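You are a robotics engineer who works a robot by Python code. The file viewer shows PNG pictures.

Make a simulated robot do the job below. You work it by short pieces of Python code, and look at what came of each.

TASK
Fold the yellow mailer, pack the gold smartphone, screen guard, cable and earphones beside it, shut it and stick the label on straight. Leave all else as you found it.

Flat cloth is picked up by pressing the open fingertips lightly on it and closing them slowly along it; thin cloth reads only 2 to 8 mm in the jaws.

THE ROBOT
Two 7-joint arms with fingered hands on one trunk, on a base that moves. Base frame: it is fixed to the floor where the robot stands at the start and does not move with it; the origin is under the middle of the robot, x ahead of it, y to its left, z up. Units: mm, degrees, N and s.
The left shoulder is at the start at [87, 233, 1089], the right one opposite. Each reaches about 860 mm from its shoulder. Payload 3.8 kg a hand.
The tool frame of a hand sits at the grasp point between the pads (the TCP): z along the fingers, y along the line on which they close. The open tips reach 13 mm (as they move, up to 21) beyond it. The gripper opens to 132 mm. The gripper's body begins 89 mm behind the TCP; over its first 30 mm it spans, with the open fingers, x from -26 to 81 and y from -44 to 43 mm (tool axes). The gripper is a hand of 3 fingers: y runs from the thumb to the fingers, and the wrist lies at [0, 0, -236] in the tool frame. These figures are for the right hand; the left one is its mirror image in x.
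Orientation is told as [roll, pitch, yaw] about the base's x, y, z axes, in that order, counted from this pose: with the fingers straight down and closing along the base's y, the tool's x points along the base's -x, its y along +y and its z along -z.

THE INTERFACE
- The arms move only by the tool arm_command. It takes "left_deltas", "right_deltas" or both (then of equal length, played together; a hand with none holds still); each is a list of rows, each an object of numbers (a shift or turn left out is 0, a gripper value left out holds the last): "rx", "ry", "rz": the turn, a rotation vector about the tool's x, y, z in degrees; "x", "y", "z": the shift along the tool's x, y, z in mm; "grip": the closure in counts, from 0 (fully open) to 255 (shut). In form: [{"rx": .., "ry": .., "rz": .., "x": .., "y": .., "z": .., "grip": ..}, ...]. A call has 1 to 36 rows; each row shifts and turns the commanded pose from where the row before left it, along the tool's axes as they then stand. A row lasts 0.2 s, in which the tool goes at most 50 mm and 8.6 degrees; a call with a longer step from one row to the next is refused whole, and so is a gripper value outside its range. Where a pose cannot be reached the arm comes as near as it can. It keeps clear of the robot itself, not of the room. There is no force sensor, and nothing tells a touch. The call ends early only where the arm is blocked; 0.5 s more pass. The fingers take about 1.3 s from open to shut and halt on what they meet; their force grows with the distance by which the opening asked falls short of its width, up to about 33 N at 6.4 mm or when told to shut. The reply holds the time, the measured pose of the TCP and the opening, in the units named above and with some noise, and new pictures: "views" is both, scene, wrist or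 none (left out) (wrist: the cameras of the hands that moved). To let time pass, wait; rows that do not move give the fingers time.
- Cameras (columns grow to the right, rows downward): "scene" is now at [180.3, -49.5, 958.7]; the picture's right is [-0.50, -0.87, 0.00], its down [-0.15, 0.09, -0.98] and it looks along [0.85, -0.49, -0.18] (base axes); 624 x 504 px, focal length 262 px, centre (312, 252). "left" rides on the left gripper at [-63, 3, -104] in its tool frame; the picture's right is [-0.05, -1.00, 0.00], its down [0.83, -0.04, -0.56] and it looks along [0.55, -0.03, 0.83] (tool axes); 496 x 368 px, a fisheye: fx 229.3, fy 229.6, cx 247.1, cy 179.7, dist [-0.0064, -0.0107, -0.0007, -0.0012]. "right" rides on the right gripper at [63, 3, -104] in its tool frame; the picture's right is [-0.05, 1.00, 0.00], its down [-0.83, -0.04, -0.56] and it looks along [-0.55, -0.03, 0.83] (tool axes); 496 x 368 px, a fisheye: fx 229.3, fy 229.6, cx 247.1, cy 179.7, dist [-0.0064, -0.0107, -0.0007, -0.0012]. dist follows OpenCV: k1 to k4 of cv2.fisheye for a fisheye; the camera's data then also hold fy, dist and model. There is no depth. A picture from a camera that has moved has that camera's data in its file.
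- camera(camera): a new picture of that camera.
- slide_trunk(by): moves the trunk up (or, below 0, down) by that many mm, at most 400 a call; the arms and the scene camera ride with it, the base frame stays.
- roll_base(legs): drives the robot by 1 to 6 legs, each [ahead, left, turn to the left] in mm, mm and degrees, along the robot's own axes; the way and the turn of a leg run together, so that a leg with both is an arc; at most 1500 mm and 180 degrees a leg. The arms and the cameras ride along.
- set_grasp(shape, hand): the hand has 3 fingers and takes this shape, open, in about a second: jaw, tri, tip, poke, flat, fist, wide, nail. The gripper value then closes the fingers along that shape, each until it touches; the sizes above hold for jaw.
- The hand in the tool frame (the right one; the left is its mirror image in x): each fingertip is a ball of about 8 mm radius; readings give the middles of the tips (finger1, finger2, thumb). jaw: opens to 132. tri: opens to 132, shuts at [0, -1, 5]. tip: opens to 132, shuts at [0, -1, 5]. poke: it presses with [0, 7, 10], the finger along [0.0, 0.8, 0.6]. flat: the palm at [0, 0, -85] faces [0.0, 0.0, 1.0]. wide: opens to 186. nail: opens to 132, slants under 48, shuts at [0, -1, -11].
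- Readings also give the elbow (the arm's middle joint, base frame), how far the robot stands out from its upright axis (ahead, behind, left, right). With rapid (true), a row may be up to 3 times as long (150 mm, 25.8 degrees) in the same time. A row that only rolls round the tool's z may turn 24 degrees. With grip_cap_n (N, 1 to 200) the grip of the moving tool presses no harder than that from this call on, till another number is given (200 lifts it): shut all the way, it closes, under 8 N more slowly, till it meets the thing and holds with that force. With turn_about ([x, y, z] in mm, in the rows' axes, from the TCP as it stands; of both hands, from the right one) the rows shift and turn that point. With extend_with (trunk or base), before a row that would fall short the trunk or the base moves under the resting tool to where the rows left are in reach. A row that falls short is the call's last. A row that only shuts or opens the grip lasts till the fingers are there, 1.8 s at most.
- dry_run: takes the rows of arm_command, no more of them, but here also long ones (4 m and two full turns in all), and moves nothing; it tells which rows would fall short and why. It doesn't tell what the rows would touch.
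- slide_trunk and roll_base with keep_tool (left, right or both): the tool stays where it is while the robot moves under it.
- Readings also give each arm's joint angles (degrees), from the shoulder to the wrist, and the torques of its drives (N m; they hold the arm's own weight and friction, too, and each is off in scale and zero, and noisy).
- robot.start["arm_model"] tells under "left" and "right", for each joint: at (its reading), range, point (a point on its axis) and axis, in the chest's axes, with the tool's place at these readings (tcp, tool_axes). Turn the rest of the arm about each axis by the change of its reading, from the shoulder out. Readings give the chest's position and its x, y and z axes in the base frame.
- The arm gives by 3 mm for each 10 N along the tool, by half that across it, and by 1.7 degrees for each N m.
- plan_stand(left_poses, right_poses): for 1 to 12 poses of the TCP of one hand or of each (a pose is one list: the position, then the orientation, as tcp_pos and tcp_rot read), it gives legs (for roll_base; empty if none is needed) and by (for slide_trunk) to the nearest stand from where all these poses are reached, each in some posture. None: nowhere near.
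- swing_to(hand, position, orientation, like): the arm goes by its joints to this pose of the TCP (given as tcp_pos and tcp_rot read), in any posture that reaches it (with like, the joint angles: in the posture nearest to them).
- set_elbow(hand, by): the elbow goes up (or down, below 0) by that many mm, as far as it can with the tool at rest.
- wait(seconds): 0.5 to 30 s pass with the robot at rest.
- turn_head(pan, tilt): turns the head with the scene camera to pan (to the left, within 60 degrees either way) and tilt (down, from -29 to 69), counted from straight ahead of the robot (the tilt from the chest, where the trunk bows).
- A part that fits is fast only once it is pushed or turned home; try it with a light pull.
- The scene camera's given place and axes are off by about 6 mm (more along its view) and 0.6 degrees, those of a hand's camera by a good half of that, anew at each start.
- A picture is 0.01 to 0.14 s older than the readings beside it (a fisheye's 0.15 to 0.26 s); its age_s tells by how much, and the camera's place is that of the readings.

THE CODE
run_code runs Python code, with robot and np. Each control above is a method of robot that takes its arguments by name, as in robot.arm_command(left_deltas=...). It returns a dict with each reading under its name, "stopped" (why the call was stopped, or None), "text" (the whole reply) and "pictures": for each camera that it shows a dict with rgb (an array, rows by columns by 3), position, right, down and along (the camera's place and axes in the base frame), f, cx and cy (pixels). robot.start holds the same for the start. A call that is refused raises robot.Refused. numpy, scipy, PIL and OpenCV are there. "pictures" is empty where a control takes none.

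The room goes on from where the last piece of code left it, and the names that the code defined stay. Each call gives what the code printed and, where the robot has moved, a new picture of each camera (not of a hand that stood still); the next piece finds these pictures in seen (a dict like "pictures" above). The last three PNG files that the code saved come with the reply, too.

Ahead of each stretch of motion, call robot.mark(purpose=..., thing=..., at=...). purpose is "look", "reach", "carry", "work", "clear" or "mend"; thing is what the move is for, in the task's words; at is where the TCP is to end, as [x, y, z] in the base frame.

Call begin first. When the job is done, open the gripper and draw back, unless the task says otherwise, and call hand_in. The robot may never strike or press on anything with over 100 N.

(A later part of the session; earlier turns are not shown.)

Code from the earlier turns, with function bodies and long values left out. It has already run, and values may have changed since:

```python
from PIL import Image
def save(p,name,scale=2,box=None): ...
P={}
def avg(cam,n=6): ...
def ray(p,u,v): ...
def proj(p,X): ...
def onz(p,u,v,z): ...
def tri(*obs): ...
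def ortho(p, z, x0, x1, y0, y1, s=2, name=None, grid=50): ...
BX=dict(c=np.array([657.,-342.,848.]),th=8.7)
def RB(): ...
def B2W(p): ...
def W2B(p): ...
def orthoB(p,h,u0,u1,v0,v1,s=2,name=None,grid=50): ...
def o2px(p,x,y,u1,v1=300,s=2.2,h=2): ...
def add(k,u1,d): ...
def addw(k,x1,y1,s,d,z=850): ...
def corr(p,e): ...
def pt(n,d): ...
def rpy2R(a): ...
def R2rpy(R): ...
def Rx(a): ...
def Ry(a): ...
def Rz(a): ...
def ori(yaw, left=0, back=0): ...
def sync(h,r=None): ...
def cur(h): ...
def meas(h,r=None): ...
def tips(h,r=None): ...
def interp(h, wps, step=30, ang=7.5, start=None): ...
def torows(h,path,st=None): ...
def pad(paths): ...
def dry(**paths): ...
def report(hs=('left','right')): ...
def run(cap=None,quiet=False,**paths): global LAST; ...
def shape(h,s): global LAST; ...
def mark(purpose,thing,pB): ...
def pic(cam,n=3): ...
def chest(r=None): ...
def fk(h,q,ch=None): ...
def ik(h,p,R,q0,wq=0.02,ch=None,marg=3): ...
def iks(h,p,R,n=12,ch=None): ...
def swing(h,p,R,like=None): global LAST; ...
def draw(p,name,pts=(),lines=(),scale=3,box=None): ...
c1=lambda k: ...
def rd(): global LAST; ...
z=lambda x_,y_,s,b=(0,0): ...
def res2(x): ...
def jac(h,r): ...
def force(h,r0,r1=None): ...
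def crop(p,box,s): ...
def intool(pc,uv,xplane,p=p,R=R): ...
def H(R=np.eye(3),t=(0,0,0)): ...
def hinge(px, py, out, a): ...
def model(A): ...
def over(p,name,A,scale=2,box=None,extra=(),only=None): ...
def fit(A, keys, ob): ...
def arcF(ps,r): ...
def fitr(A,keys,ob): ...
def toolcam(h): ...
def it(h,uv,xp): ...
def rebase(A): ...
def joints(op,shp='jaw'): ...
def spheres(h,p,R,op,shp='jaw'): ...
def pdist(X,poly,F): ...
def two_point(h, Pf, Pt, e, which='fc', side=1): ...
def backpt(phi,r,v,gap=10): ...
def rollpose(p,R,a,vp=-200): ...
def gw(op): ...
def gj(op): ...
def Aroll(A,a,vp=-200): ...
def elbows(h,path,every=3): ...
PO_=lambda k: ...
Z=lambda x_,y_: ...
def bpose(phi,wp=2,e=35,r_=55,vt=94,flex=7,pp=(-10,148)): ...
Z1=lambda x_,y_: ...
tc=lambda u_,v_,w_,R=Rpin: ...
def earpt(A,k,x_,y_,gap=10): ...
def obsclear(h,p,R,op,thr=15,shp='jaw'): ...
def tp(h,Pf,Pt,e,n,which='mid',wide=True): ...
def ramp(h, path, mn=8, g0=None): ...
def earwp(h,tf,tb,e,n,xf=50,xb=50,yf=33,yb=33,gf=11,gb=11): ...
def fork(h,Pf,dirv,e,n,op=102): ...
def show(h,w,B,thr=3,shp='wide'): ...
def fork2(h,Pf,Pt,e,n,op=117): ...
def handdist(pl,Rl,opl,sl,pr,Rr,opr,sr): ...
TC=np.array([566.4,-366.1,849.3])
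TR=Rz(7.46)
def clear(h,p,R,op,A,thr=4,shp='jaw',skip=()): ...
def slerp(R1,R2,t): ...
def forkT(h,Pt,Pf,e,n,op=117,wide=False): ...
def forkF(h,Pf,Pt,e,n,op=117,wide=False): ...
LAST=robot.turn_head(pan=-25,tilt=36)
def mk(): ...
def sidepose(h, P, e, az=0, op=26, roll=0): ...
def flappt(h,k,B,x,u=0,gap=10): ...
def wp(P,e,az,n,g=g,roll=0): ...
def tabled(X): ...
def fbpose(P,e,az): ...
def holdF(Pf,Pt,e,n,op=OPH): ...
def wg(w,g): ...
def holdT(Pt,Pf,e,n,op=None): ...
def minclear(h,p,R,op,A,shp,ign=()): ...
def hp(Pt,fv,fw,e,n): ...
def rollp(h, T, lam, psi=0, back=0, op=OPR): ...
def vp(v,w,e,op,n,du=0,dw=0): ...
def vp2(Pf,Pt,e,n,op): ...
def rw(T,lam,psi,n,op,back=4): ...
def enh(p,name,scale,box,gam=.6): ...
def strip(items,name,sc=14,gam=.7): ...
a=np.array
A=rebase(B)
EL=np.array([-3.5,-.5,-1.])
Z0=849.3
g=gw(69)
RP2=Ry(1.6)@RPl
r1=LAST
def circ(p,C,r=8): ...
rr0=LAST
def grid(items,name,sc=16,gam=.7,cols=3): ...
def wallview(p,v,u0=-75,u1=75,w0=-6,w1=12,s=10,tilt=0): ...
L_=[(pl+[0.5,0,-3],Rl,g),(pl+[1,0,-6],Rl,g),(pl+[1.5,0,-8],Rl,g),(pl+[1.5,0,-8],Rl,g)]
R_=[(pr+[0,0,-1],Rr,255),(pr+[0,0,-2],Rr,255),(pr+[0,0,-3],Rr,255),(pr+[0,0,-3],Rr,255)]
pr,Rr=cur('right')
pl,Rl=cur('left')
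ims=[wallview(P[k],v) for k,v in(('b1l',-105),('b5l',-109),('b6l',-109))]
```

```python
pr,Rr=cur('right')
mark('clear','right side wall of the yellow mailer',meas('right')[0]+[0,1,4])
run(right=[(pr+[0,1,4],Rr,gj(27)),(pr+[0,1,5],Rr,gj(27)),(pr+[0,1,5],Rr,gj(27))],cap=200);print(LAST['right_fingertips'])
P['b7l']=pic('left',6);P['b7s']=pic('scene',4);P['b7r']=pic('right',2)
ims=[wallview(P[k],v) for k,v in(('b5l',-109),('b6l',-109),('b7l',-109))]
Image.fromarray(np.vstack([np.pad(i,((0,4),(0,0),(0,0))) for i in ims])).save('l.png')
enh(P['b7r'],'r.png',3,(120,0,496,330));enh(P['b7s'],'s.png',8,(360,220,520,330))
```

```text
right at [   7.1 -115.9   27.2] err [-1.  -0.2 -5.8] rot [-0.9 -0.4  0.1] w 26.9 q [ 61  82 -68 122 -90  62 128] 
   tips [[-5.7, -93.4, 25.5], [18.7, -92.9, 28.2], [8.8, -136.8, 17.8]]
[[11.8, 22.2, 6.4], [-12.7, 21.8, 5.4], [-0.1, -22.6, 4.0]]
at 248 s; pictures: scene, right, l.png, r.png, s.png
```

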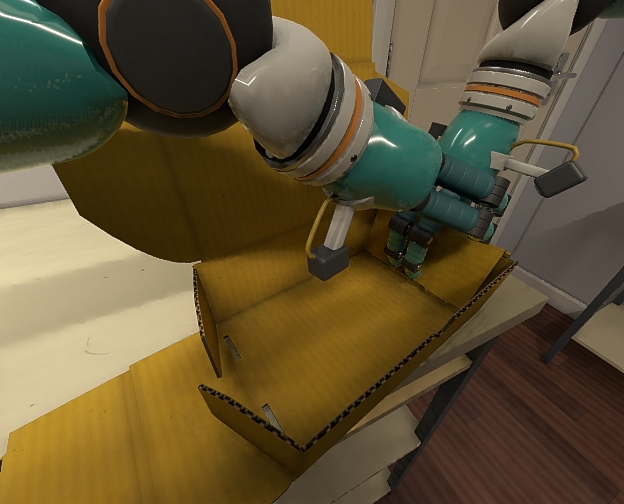

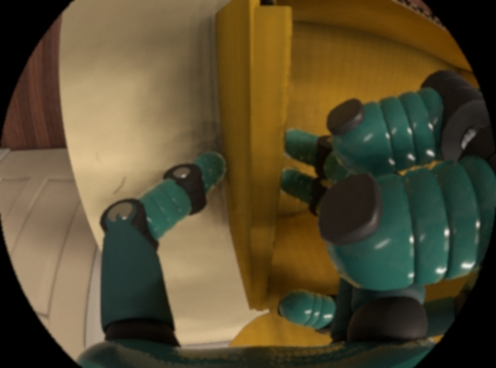

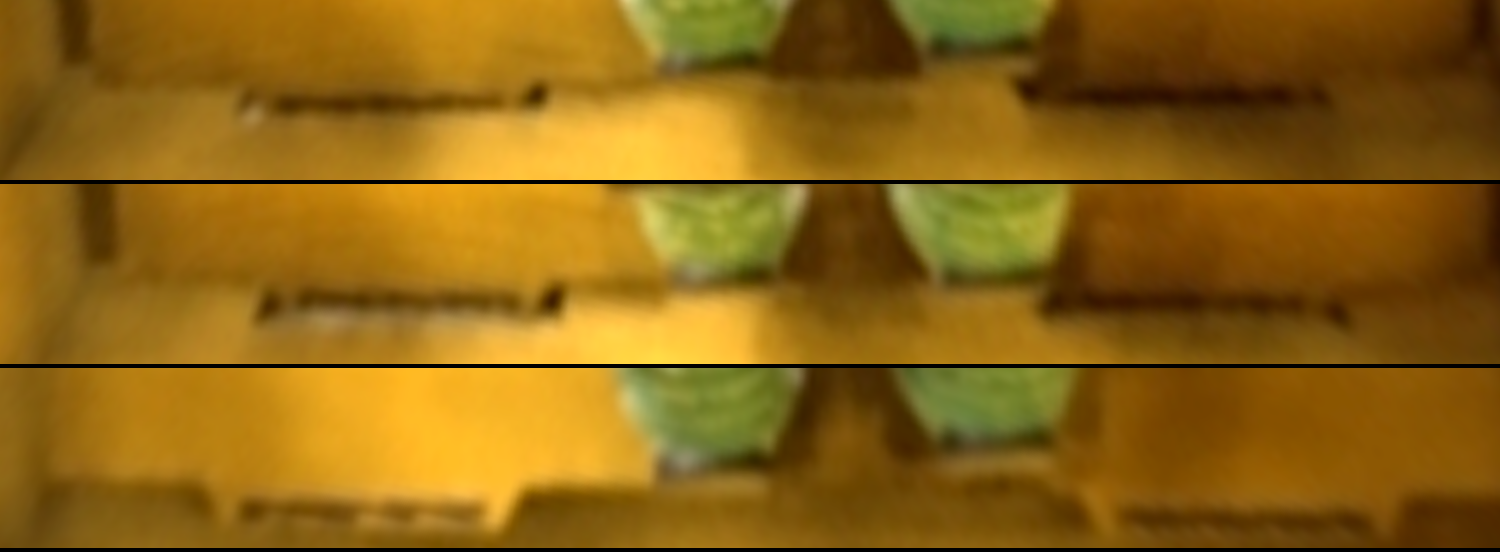

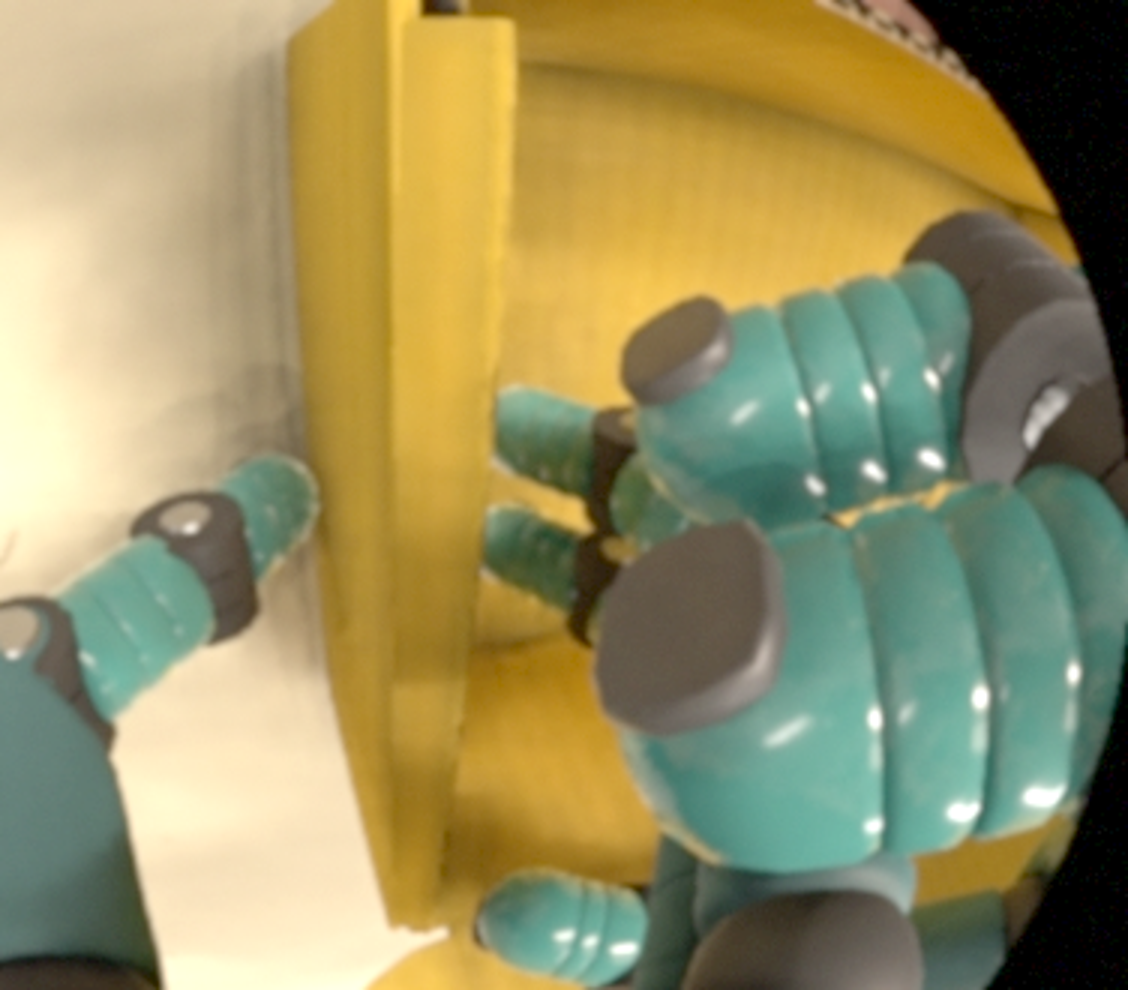

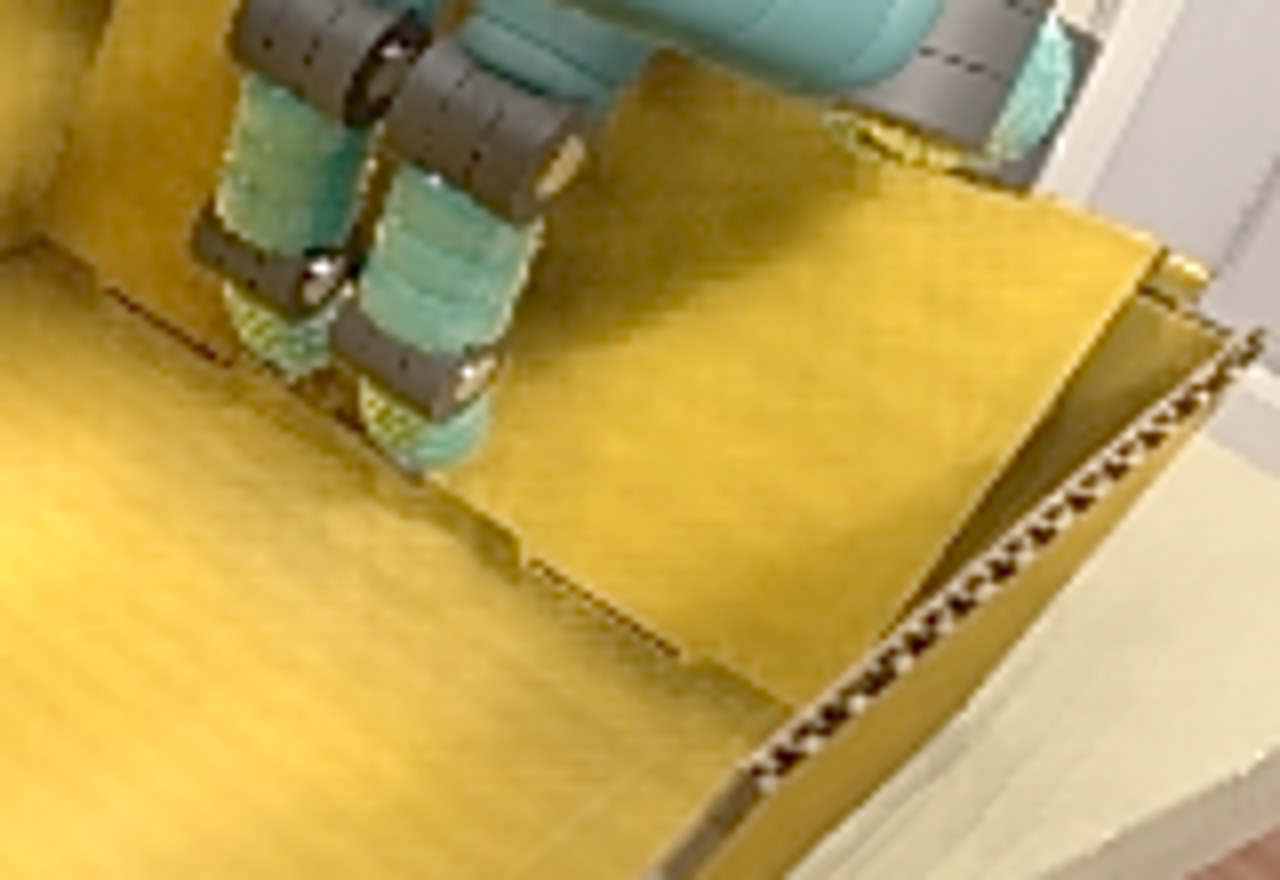

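```python
grid([(P['b7l'],(150,112,205,160)),(P['b7l'],(305,138,360,186)),(P['b7l'],(235,15,290,63)),(P['b5l'],(150,112,205,160)),(P['b5l'],(305,138,360,186)),(P['a5l'],(235,20,290,68))],'l.png',9,gam=.55)
grid([(P['b7r'],(300,85,400,185)),(P['b7r'],(260,270,360,370-2)) [:1]+((260,268,360,368),),(P['b3r'],(285,75,385,175)),(P['b3r'],(255,250,355,350))],'r.png',6,gam=.5,cols=2)
```

```text
at 248 s; pictures: l.png, r.png
```

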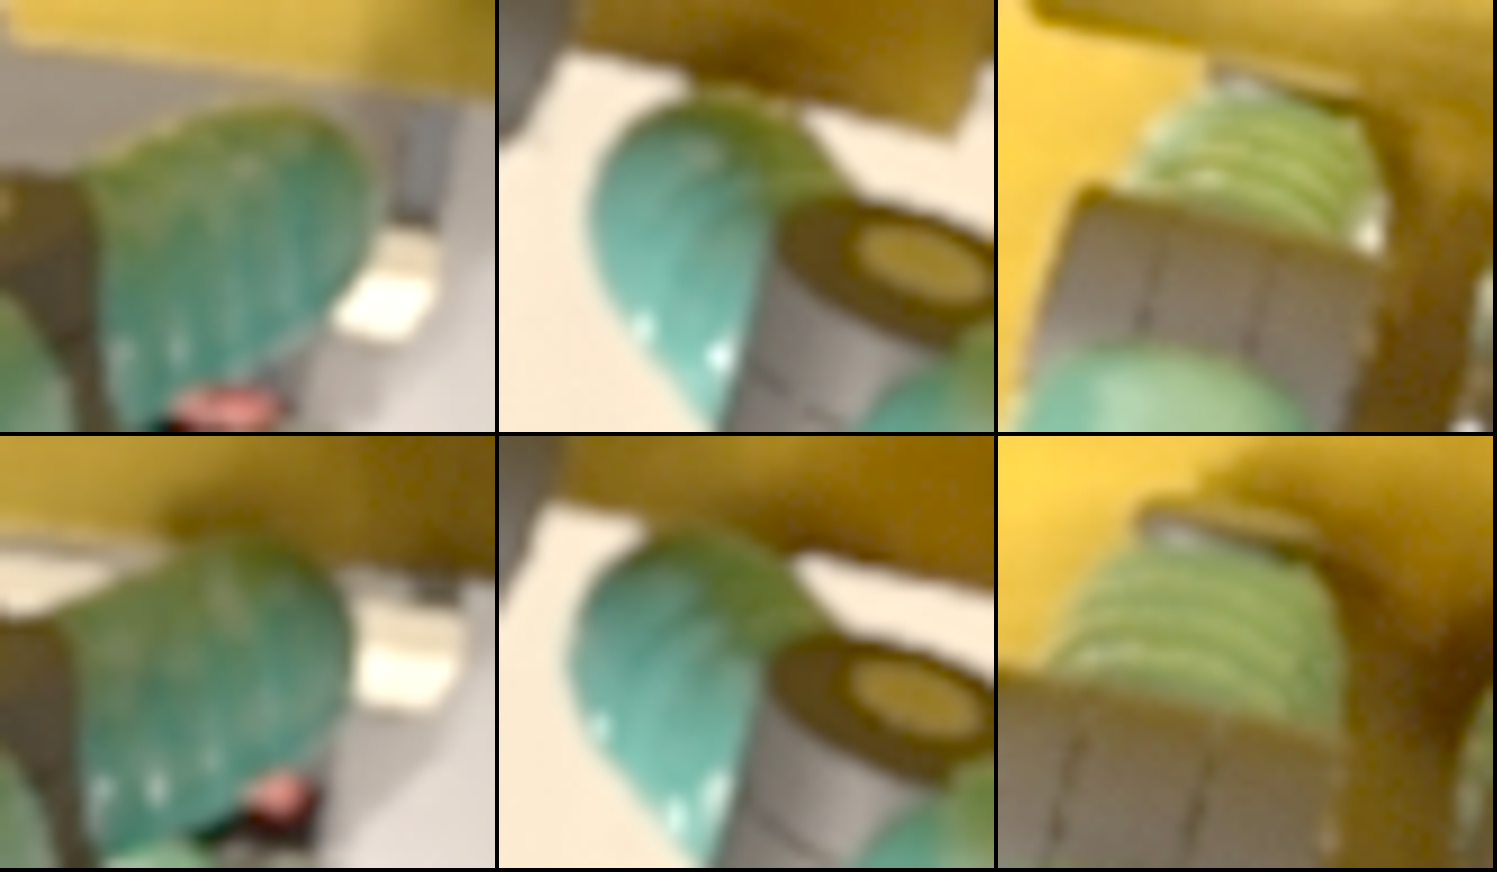

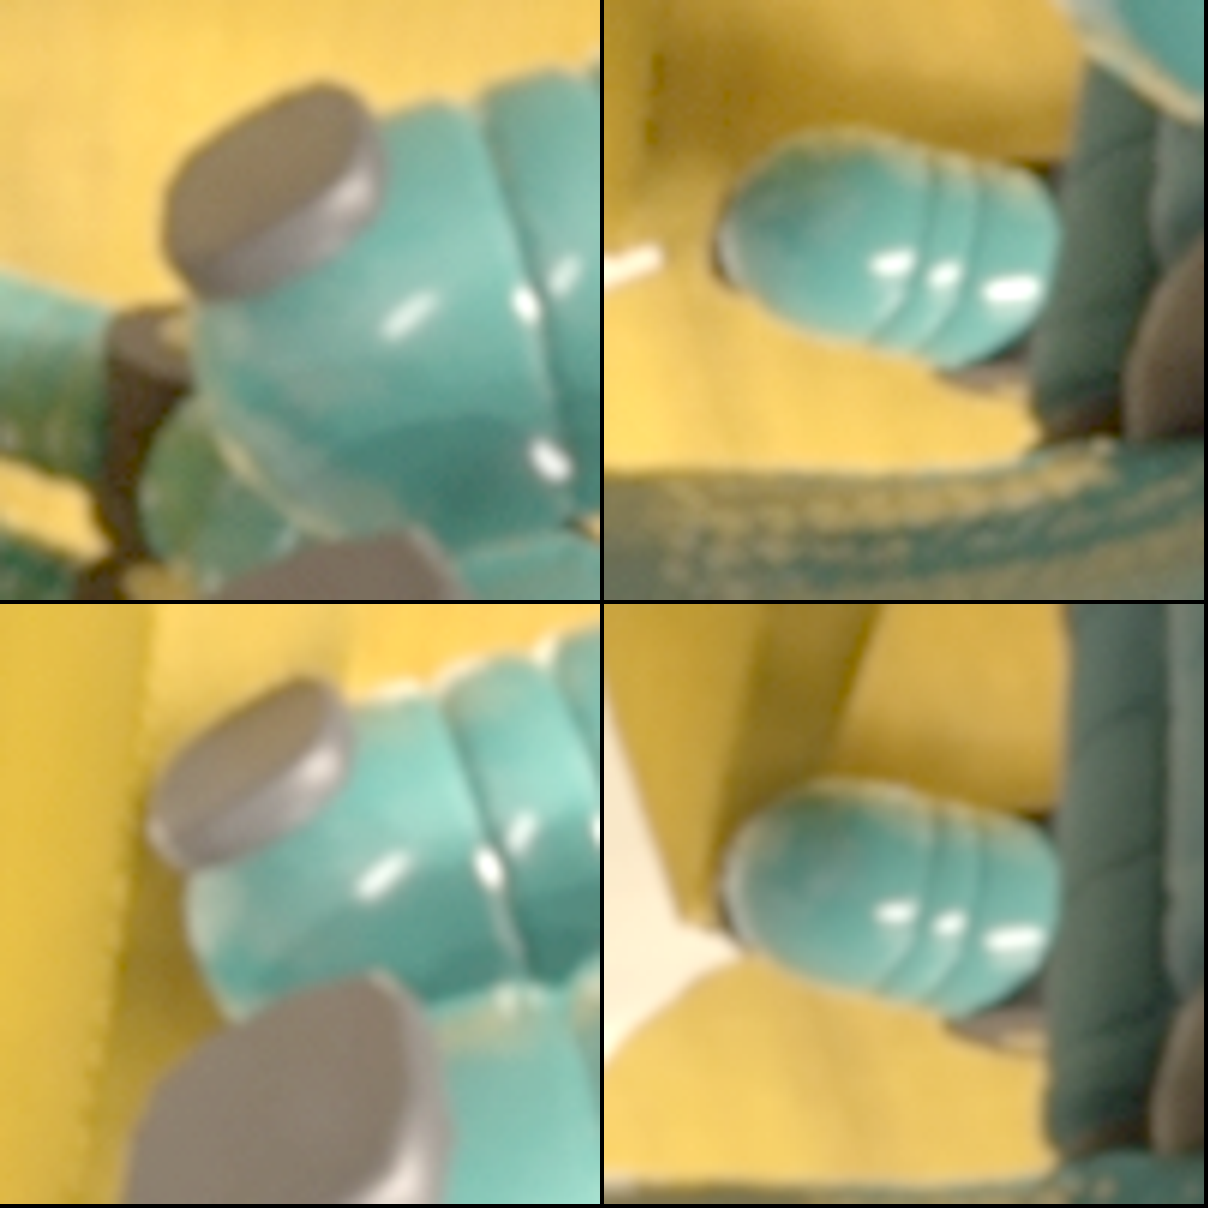

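```python
S=P['b7s'];save(S,'s.png',2)
```

```text
at 248 s; pictures: s.png
```

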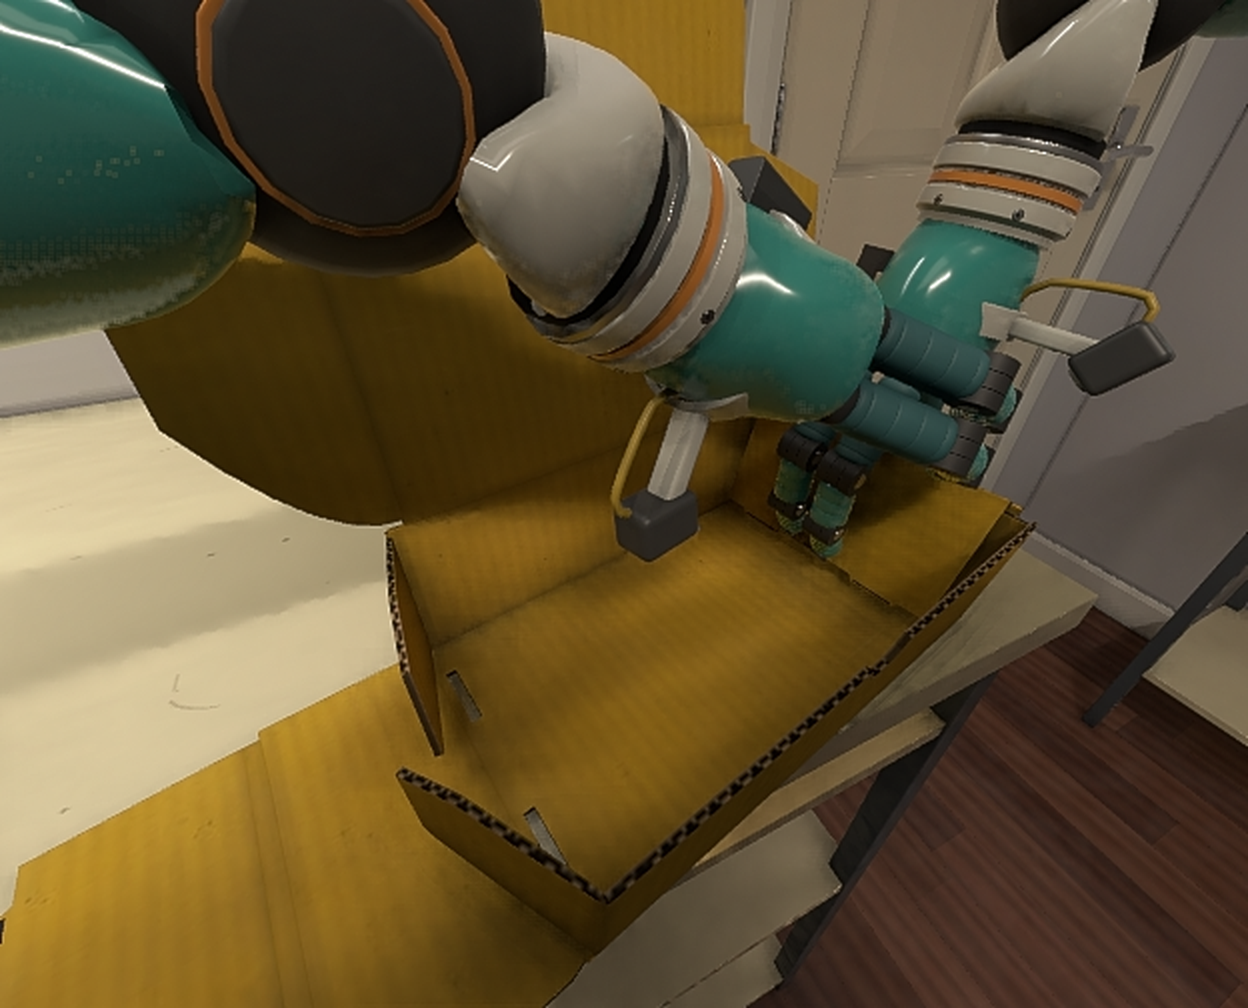

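```python
ob=[(S,'base',(-24,108.9),a([531,809])/2),(S,'base',(52,108.9),a([451,672])/2),(S,'base',(24,108.9),a([477,718])/2),(S,'f',(69.7,-113.3),a([607,897])/2),(S,'oL',(70.5,-72),a([259,733])/2),(S,'f',(69.7,113.3),a([1034,524])/2),(S,'b',(69.7,113.3),a([391,530])/2),
(S,'lid',(140,-105.5),a([750,123])/2),(S,'efL',(67.5,51),a([402,773])/2),(S,'ebL',(67.5,-51),a([404,668])/2)]
B=fit(dict(A,f=81,b=81,sR=62,iR=98),['u','v','th','f','b','efL','ebL'],ob)
A=rebase(B);print(BX);report();print((B2W([0,0,0])-TC)@TR)
pl,Rl=cur('left')
wE=vp2((-103,113,44),(99,109,46),25,3,186);show('left',wE,A,5,'wide')
W=[(pl+[0,25,14],Rl,g,1),(np.array([4,-20,116.]),Rl,g,2),(np.array([2,80,124.]),Rl,g,3),(np.array([2,178,116.]),slerp(Rl,wE[1],.5),gw(110),3),(wE[0]+[3,62,30],wE[1],gw(186),2),(wE[0]+[3,25,8],wE[1],gw(186),2),(wE[0]-EL,wE[1],gw(186),2)]
PL=interp('left',W)
for w in PL: op=186*(1-w[2]/255);c=clear('left',w[0]+EL,w[1],op,A,4,'wide');c and print(w[0].round(),round(op),c)
dry(left=PL)
```

```text
{'u': 0.0, 'v': -11.4, 'th': 0.9, 'f': 81.7, 'b': 83.1, 'efL': 64.6, 'ebL': 75.8} res [ 0.3  0.3  1.1  0.   0.5 -1.1 -0.1  0.1  0.3 -0.1  1.4 -1.6 -2.6  0.3 -0.7  0.6 -3.  -1.3  0.3  3.5]
{'c': array([ 564.6, -460.7,  849.3]), 'th': np.float64(18.973834665850035)}
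left at [  0.4 -94.7  96.5] err [-4.1  0.8 -0.5] rot [ 0.1 -1.2  0.2] w 69.4 q [  69   19  -70  104 -133   41  119] 
   tips [[-42.5, -96.0, 88.6], [-40.4, -107.1, 108.5], [43.7, -96.2, 88.8]]
right at [   5.4 -104.6   27.2] err [-1.  -0.2 -5.8] rot [-0.9 -0.4  0.1] w 26.9 q [ 61  82 -68 122 -90  62 128] 
   tips [[-7.0, -81.9, 25.5], [17.4, -81.8, 28.2], [6.8, -125.5, 17.8]]
[-14.1 -93.6   0. ]
TCP [-2. 99. 40.] fc [-104.  118.   33.] fb [-104.  108.   55.] th [100. 109.  46.] op 186 {'thL0:b': 5, 'thL0:ebL': 5} {}
every row is in reach
left fingertips at the last pose, as now bent (base frame): [[491.0, -379.0, 876.0], [493.0, -388.0, 898.0], [573.0, -356.0, 889.0]]
at 248 s; pictures: scene
```

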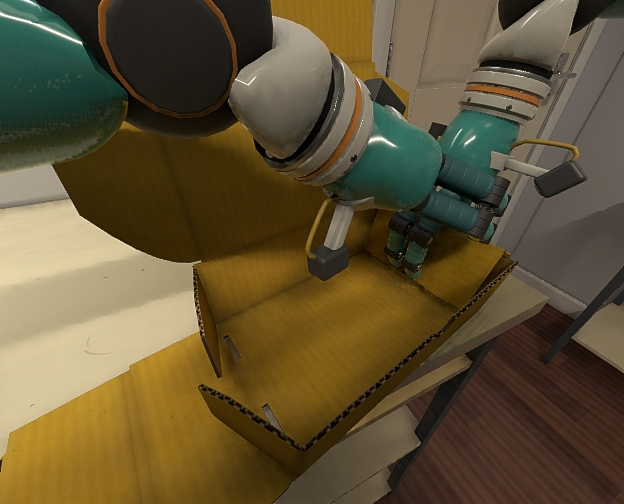

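```python
pr,Rr=cur('right')
e0=wE[0]-EL
PL2=PL+[(e0+[0,0,1],wE[1],gw(168)),(e0+[1,0,3],wE[1],gw(148))]+[(e0+[1,0,4],wE[1],gw(148))]*5
R_=[(pr,Rr,gj(27))]*6+[(pr+[0,0,4],Rr,gj(27)),(pr+[0,0,8],Rr,gj(27))]
mark('mend','front and back walls of the yellow mailer, to hold both upright',wE[0])
run(left=PL2,right=R_,cap=200);print(LAST['left_fingertips'],LAST['right_fingertips'])
S=pic('scene',1);P['b8s']=S
over(S,'s.png',dict(A,f=90,b=90),2)
```

```text
left at [ -0.9 101.6  42.2] err [-3.2  1.9 -2.3] rot [ 0.2 -1.1 -0.3] w 144.8 q [  46   52  -70  127 -136   22   98] 
   tips [[-80.5, 107.2, 28.8], [-82.3, 97.4, 50.3], [79.5, 98.6, 44.1]]
right at [   3.7 -104.2   34.8] err [-2.6  0.3 -6.2] rot [-1.  -0.4  0.1] w 28.8 q [ 62  83 -68 122 -88  63 128] 
   tips [[-9.2, -83.0, 33.8], [15.7, -81.3, 35.8], [5.1, -125.7, 25.4]]
[[-11.6, 80.1, 1.5], [12.1, 81.0, 1.2], [0.1, -80.5, 1.0]] [[12.3, 20.9, 5.3], [-12.7, 21.8, 5.4], [0.0, -23.2, 3.9]]
at 254 s; pictures: scene, right, left, s.png
```

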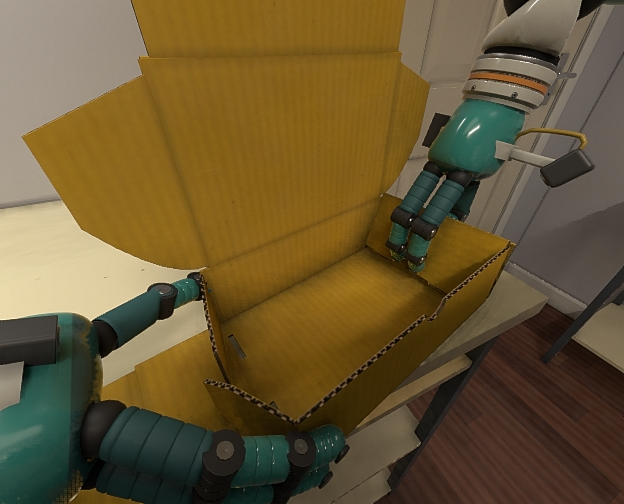

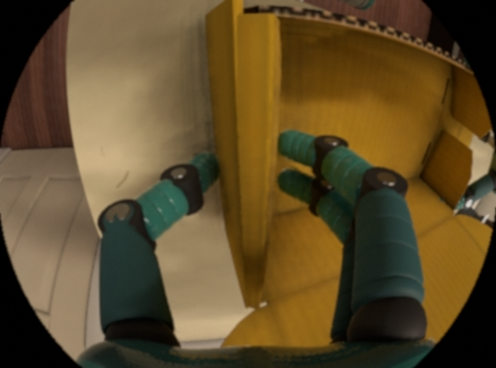

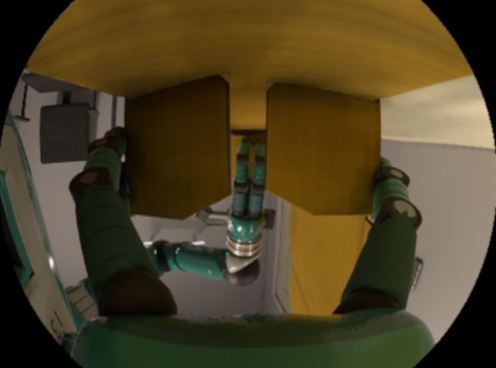

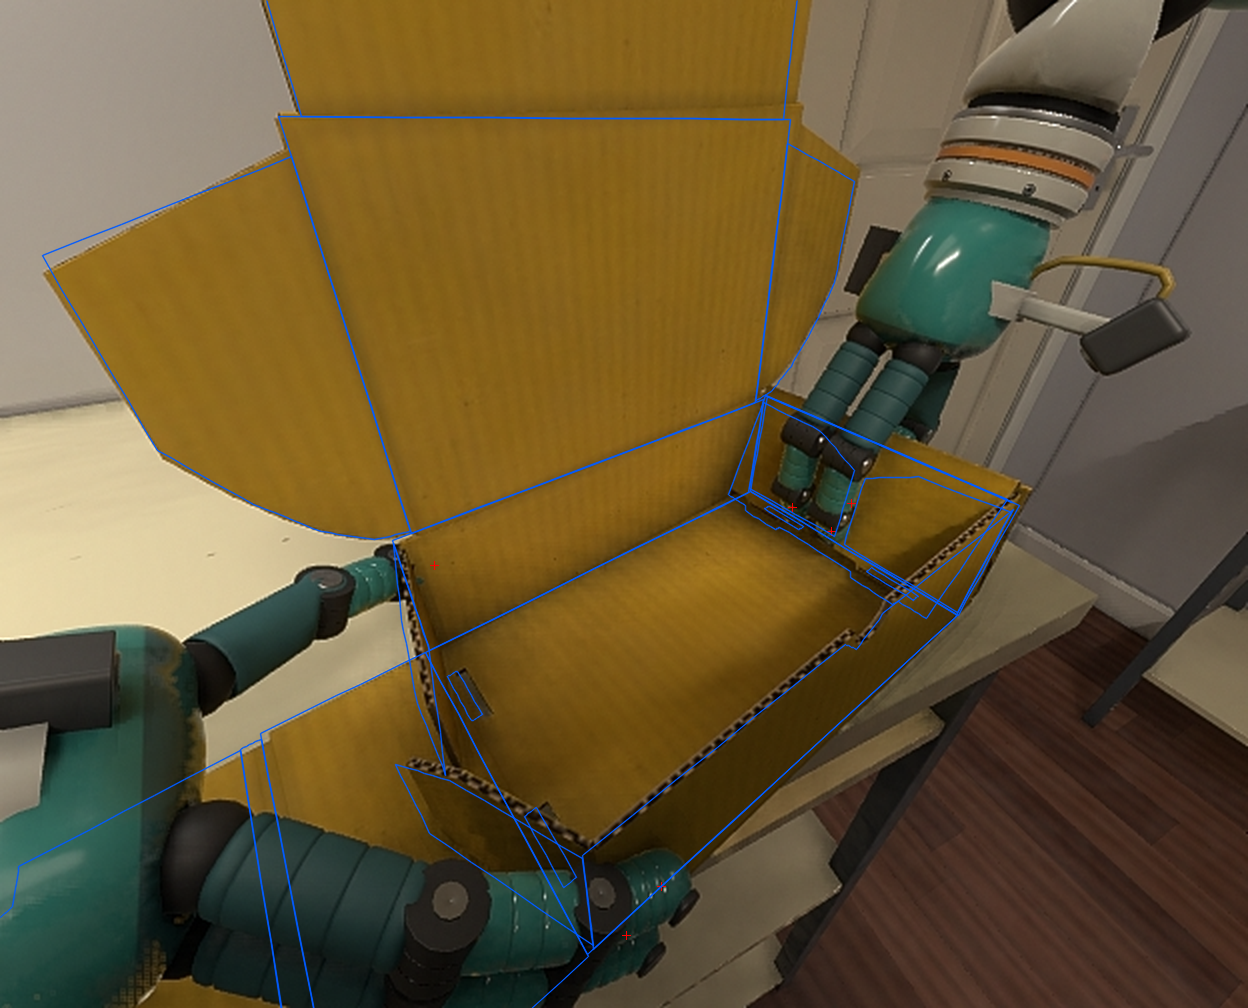

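```python
pr,Rr=cur('right');pm,Rm=meas('right')
R_=[(pr+[0,-4,-3],Rr,gj(19)),(pr+[0,-8,-6],Rr,gj(12)),(pr+[0,-11,-8],Rr,255)]+[(pr+[0,-11,-8],Rr,255)]*3
mark('work','right inner wall of the yellow mailer',pm+[0,-11,-8])
run(right=R_,cap=200);report(['left']);print(LAST['right_fingertips'])
S=pic('scene',4);P['b9s']=S;P['b9r']=pic('right',3)
over(S,'s.png',dict(A,f=91,b=91,sR=80,iR=102),2);enh(P['b9r'],'r.png',4,(120,0,496,330))
```

```text
right at [   3.7 -114.1   27.9] err [-2.6  1.3 -5.1] rot [-1.  -0.4  0.1] w 14.1 q [ 61  83 -68 121 -88  62 125] 
   tips [[-9.0, -105.4, 27.2], [16.2, -104.2, 28.7], [3.8, -124.9, 24.0]]
left at [  0.4 101.1  42.5] err [-1.9  1.3 -2. ] rot [ 0.1 -1.1 -0.1] w 147.5 q [  46   51  -70  127 -137   22   98] 
   tips [[-80.0, 106.5, 29.3], [-81.2, 97.6, 51.5], [83.7, 99.8, 45.6]]
[[12.5, 8.9, 2.0], [-12.8, 9.2, 2.4], [0.5, -11.4, 1.2]]
at 256 s; pictures: scene, right, s.png, r.png
```

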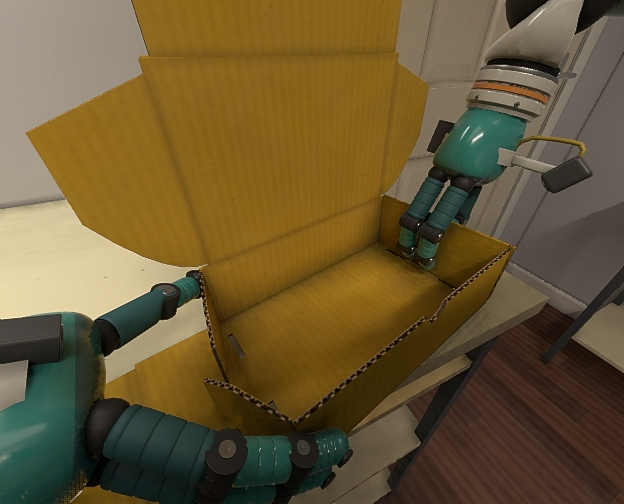

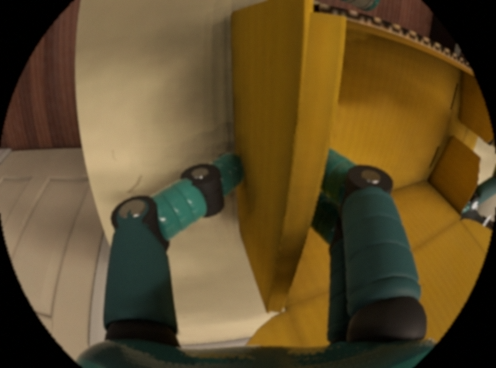

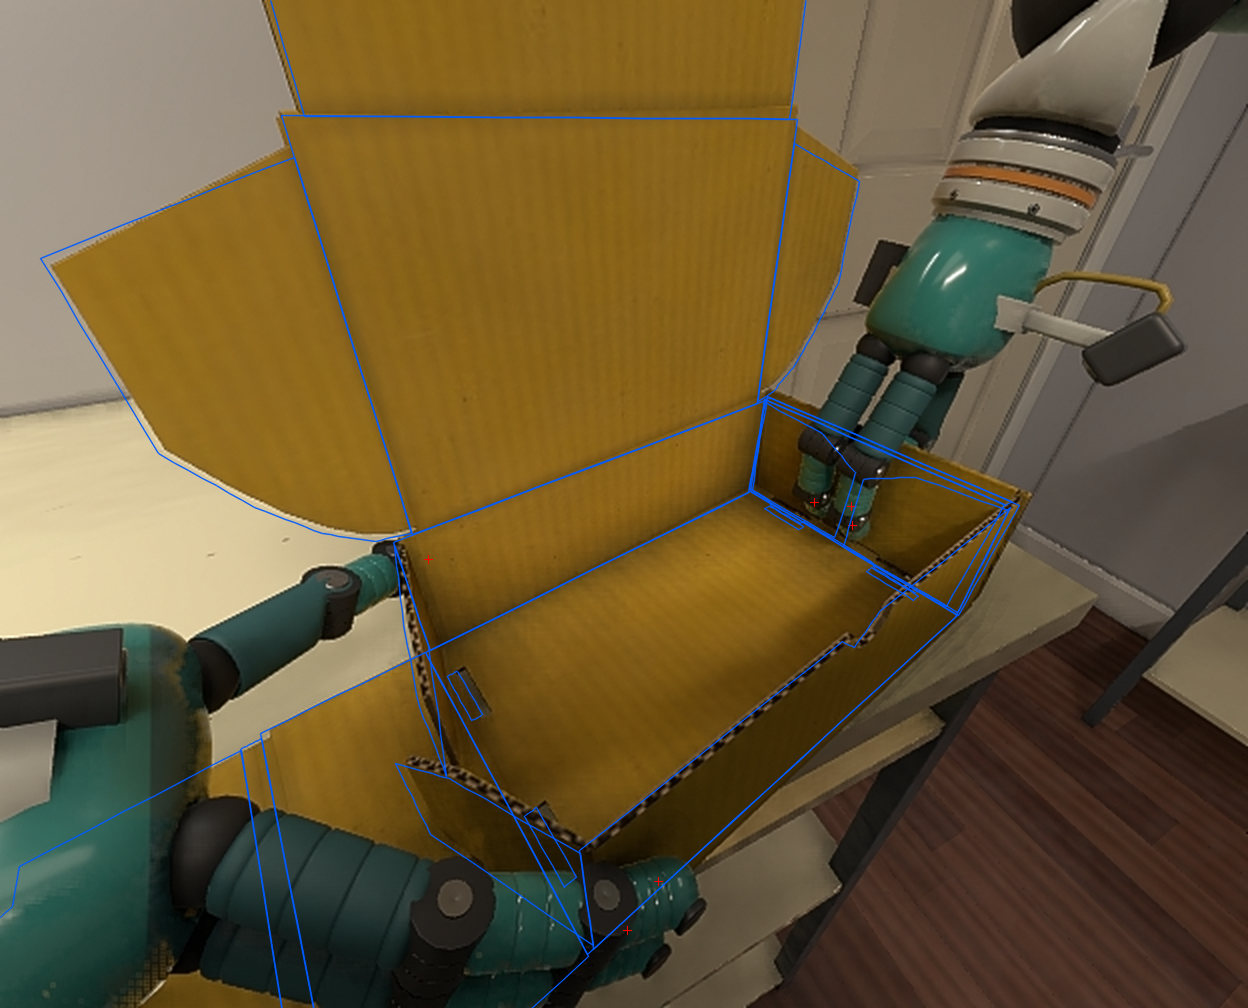

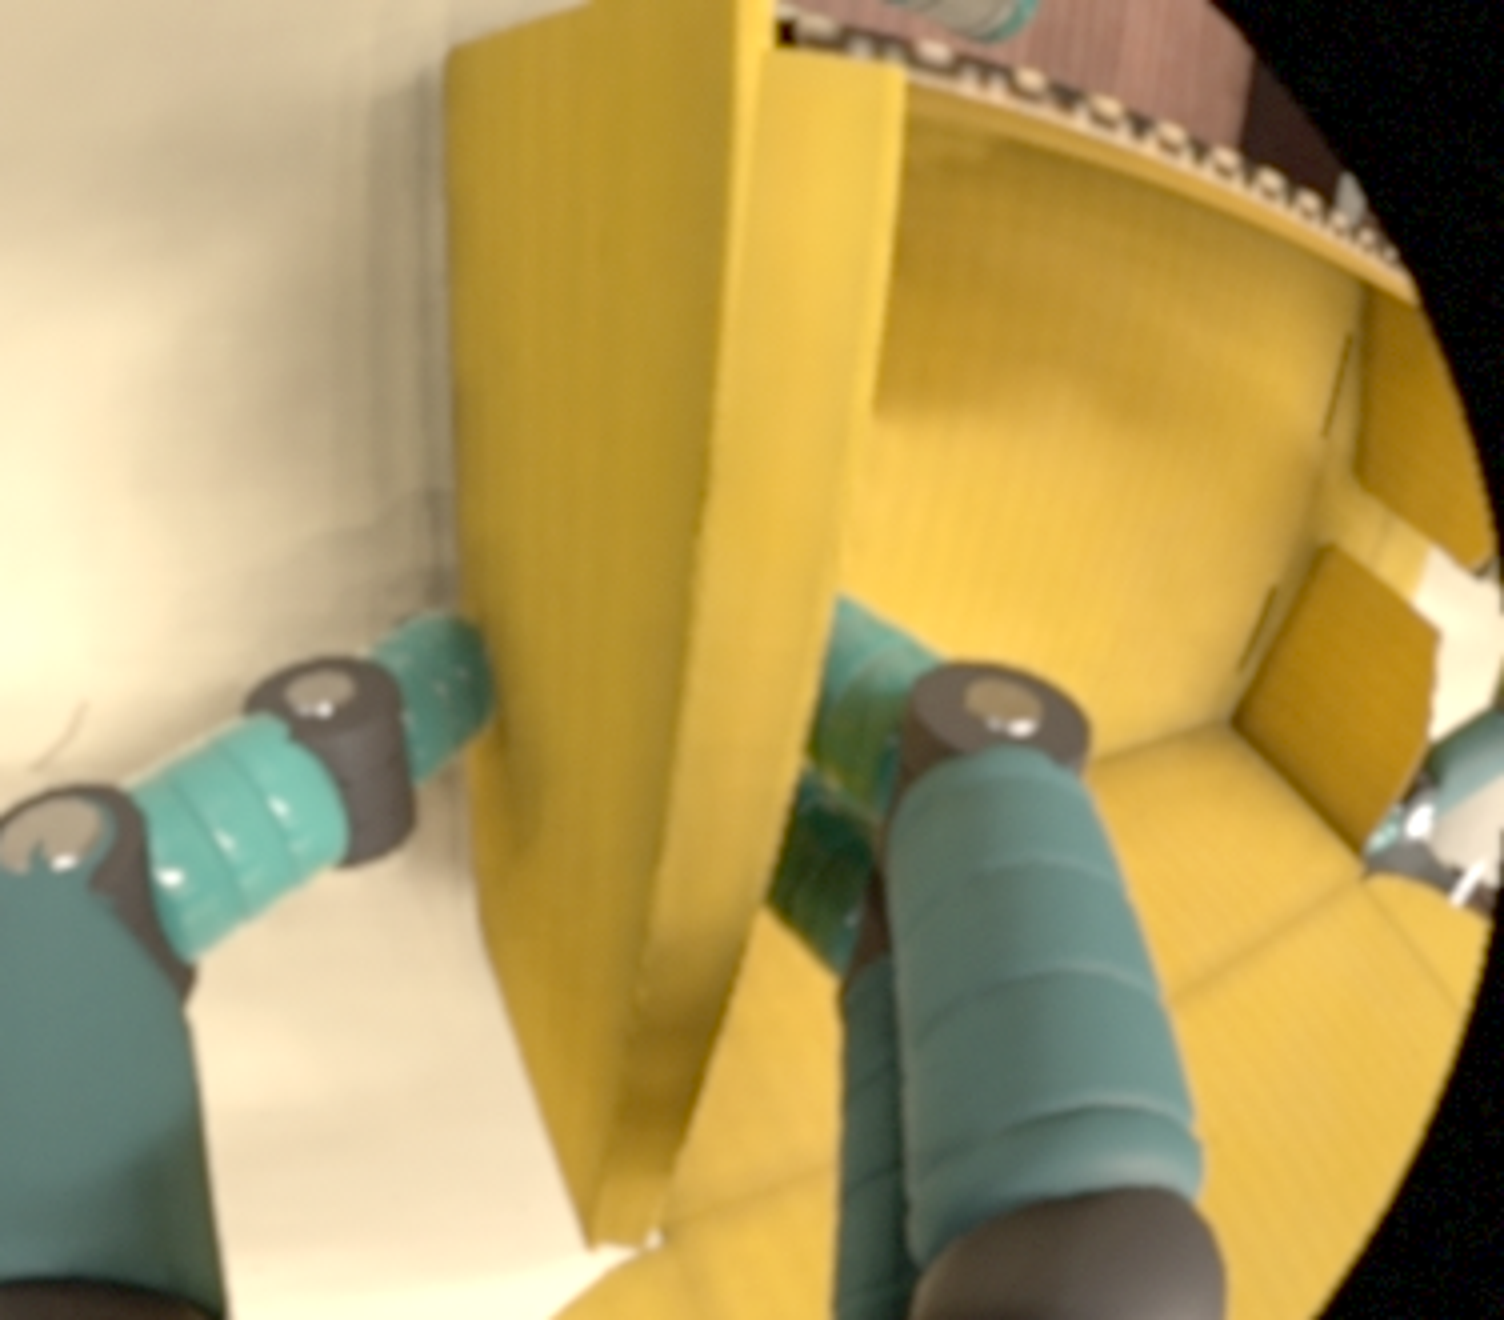

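```python
for w_ in(75,78.5):
    print([W2B(onz(P['b9r'],120+px[0]/4,px[1]/4,Z0+w_)).round(1).tolist() for px in[(905,70),(872,410),(838,595),(762,905),(668,1200)]])
# wall height from the width of the top: 
for k,pp in(('a7r',[(845,75),(703,100)]),('b9r',[(905,70),(737,100)])):
    print(k,[W2B(onz(P[k],120+px[0]/4,px[1]/4,Z0+75)).round(1).tolist() for px in pp])
```

```text
[[-74.4, -106.7, 75.0], [-52.7, -106.6, 75.0], [-39.2, -106.8, 75.0], [-7.4, -107.0, 75.0], [60.9, -107.1, 75.0]]
[[-74.0, -109.4, 78.5], [-54.0, -109.3, 78.5], [-41.5, -109.4, 78.5], [-12.2, -109.6, 78.5], [50.9, -109.7, 78.5]]
a7r [[-74.5, -94.6, 75.0], [-71.5, -104.7, 75.0]]
b9r [[-74.4, -106.7, 75.0], [-70.9, -117.5, 75.0]]
at 256 s; pictures: none, as the robot has not moved
```

```python
pl,Rl=cur('left');pr,Rr=cur('right');g=gw(69);RP2=Rz(-0.9)@RP2 if False else RP2
pP=np.array([4.,-107.5,92.])
W=[(pl+[0,10,4],Rl,gw(176),2),(pl+[0,55,26],Rl,gw(176),2),(np.array([0,176,112.]),slerp(Rl,RP2,.4),g,3),(np.array([0,80,122.]),RP2,g,3),(np.array([1,-60,114.]),RP2,g,4),(pP+[0,0,10],RP2,g,2)]
PL=interp('left',W)
R_=[(pr,Rr,255)]*4+[(pr+[0,0,-2],Rr,255),(pr+[0,0,-4],Rr,255)]
mark('work','top of the right side wall, to click its tabs',pP+EL)
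run(left=PL,right=R_,cap=200);r1=LAST
P['c0l']=pic('left',2);P['c0r']=pic('right',2)
print([W2B(onz(P['c0r'],120+px[0]/4,px[1]/4,Z0+75)).round(1).tolist() for px in[(905,70)]])
enh(P['c0l'],'l.png',5,(110,0,400,180));enh(P['c0r'],'r.png',4,(120,0,496,330))
```

```text
left at [   0.6 -107.6  101.2] err [-3.4 -0.1 -0.8] rot [-0.  -1.1  0.1] w 69.1 q [  68   16  -68  102 -134   42  119] 
   tips [[-43.3, -108.2, 93.3], [-39.1, -120.6, 114.3], [44.2, -108.2, 93.6]]
right at [   3.9 -114.3   24.4] err [-2.5  1.2 -4.6] rot [-1.  -0.4  0.1] w 13.5 q [ 60  83 -68 121 -89  62 125] 
   tips [[-8.9, -105.5, 23.7], [16.4, -104.4, 25.2], [4.6, -124.4, 19.6]]
[[-73.2, -109.4, 75.0]]
at 261 s; pictures: scene, right, left, l.png, r.png
```

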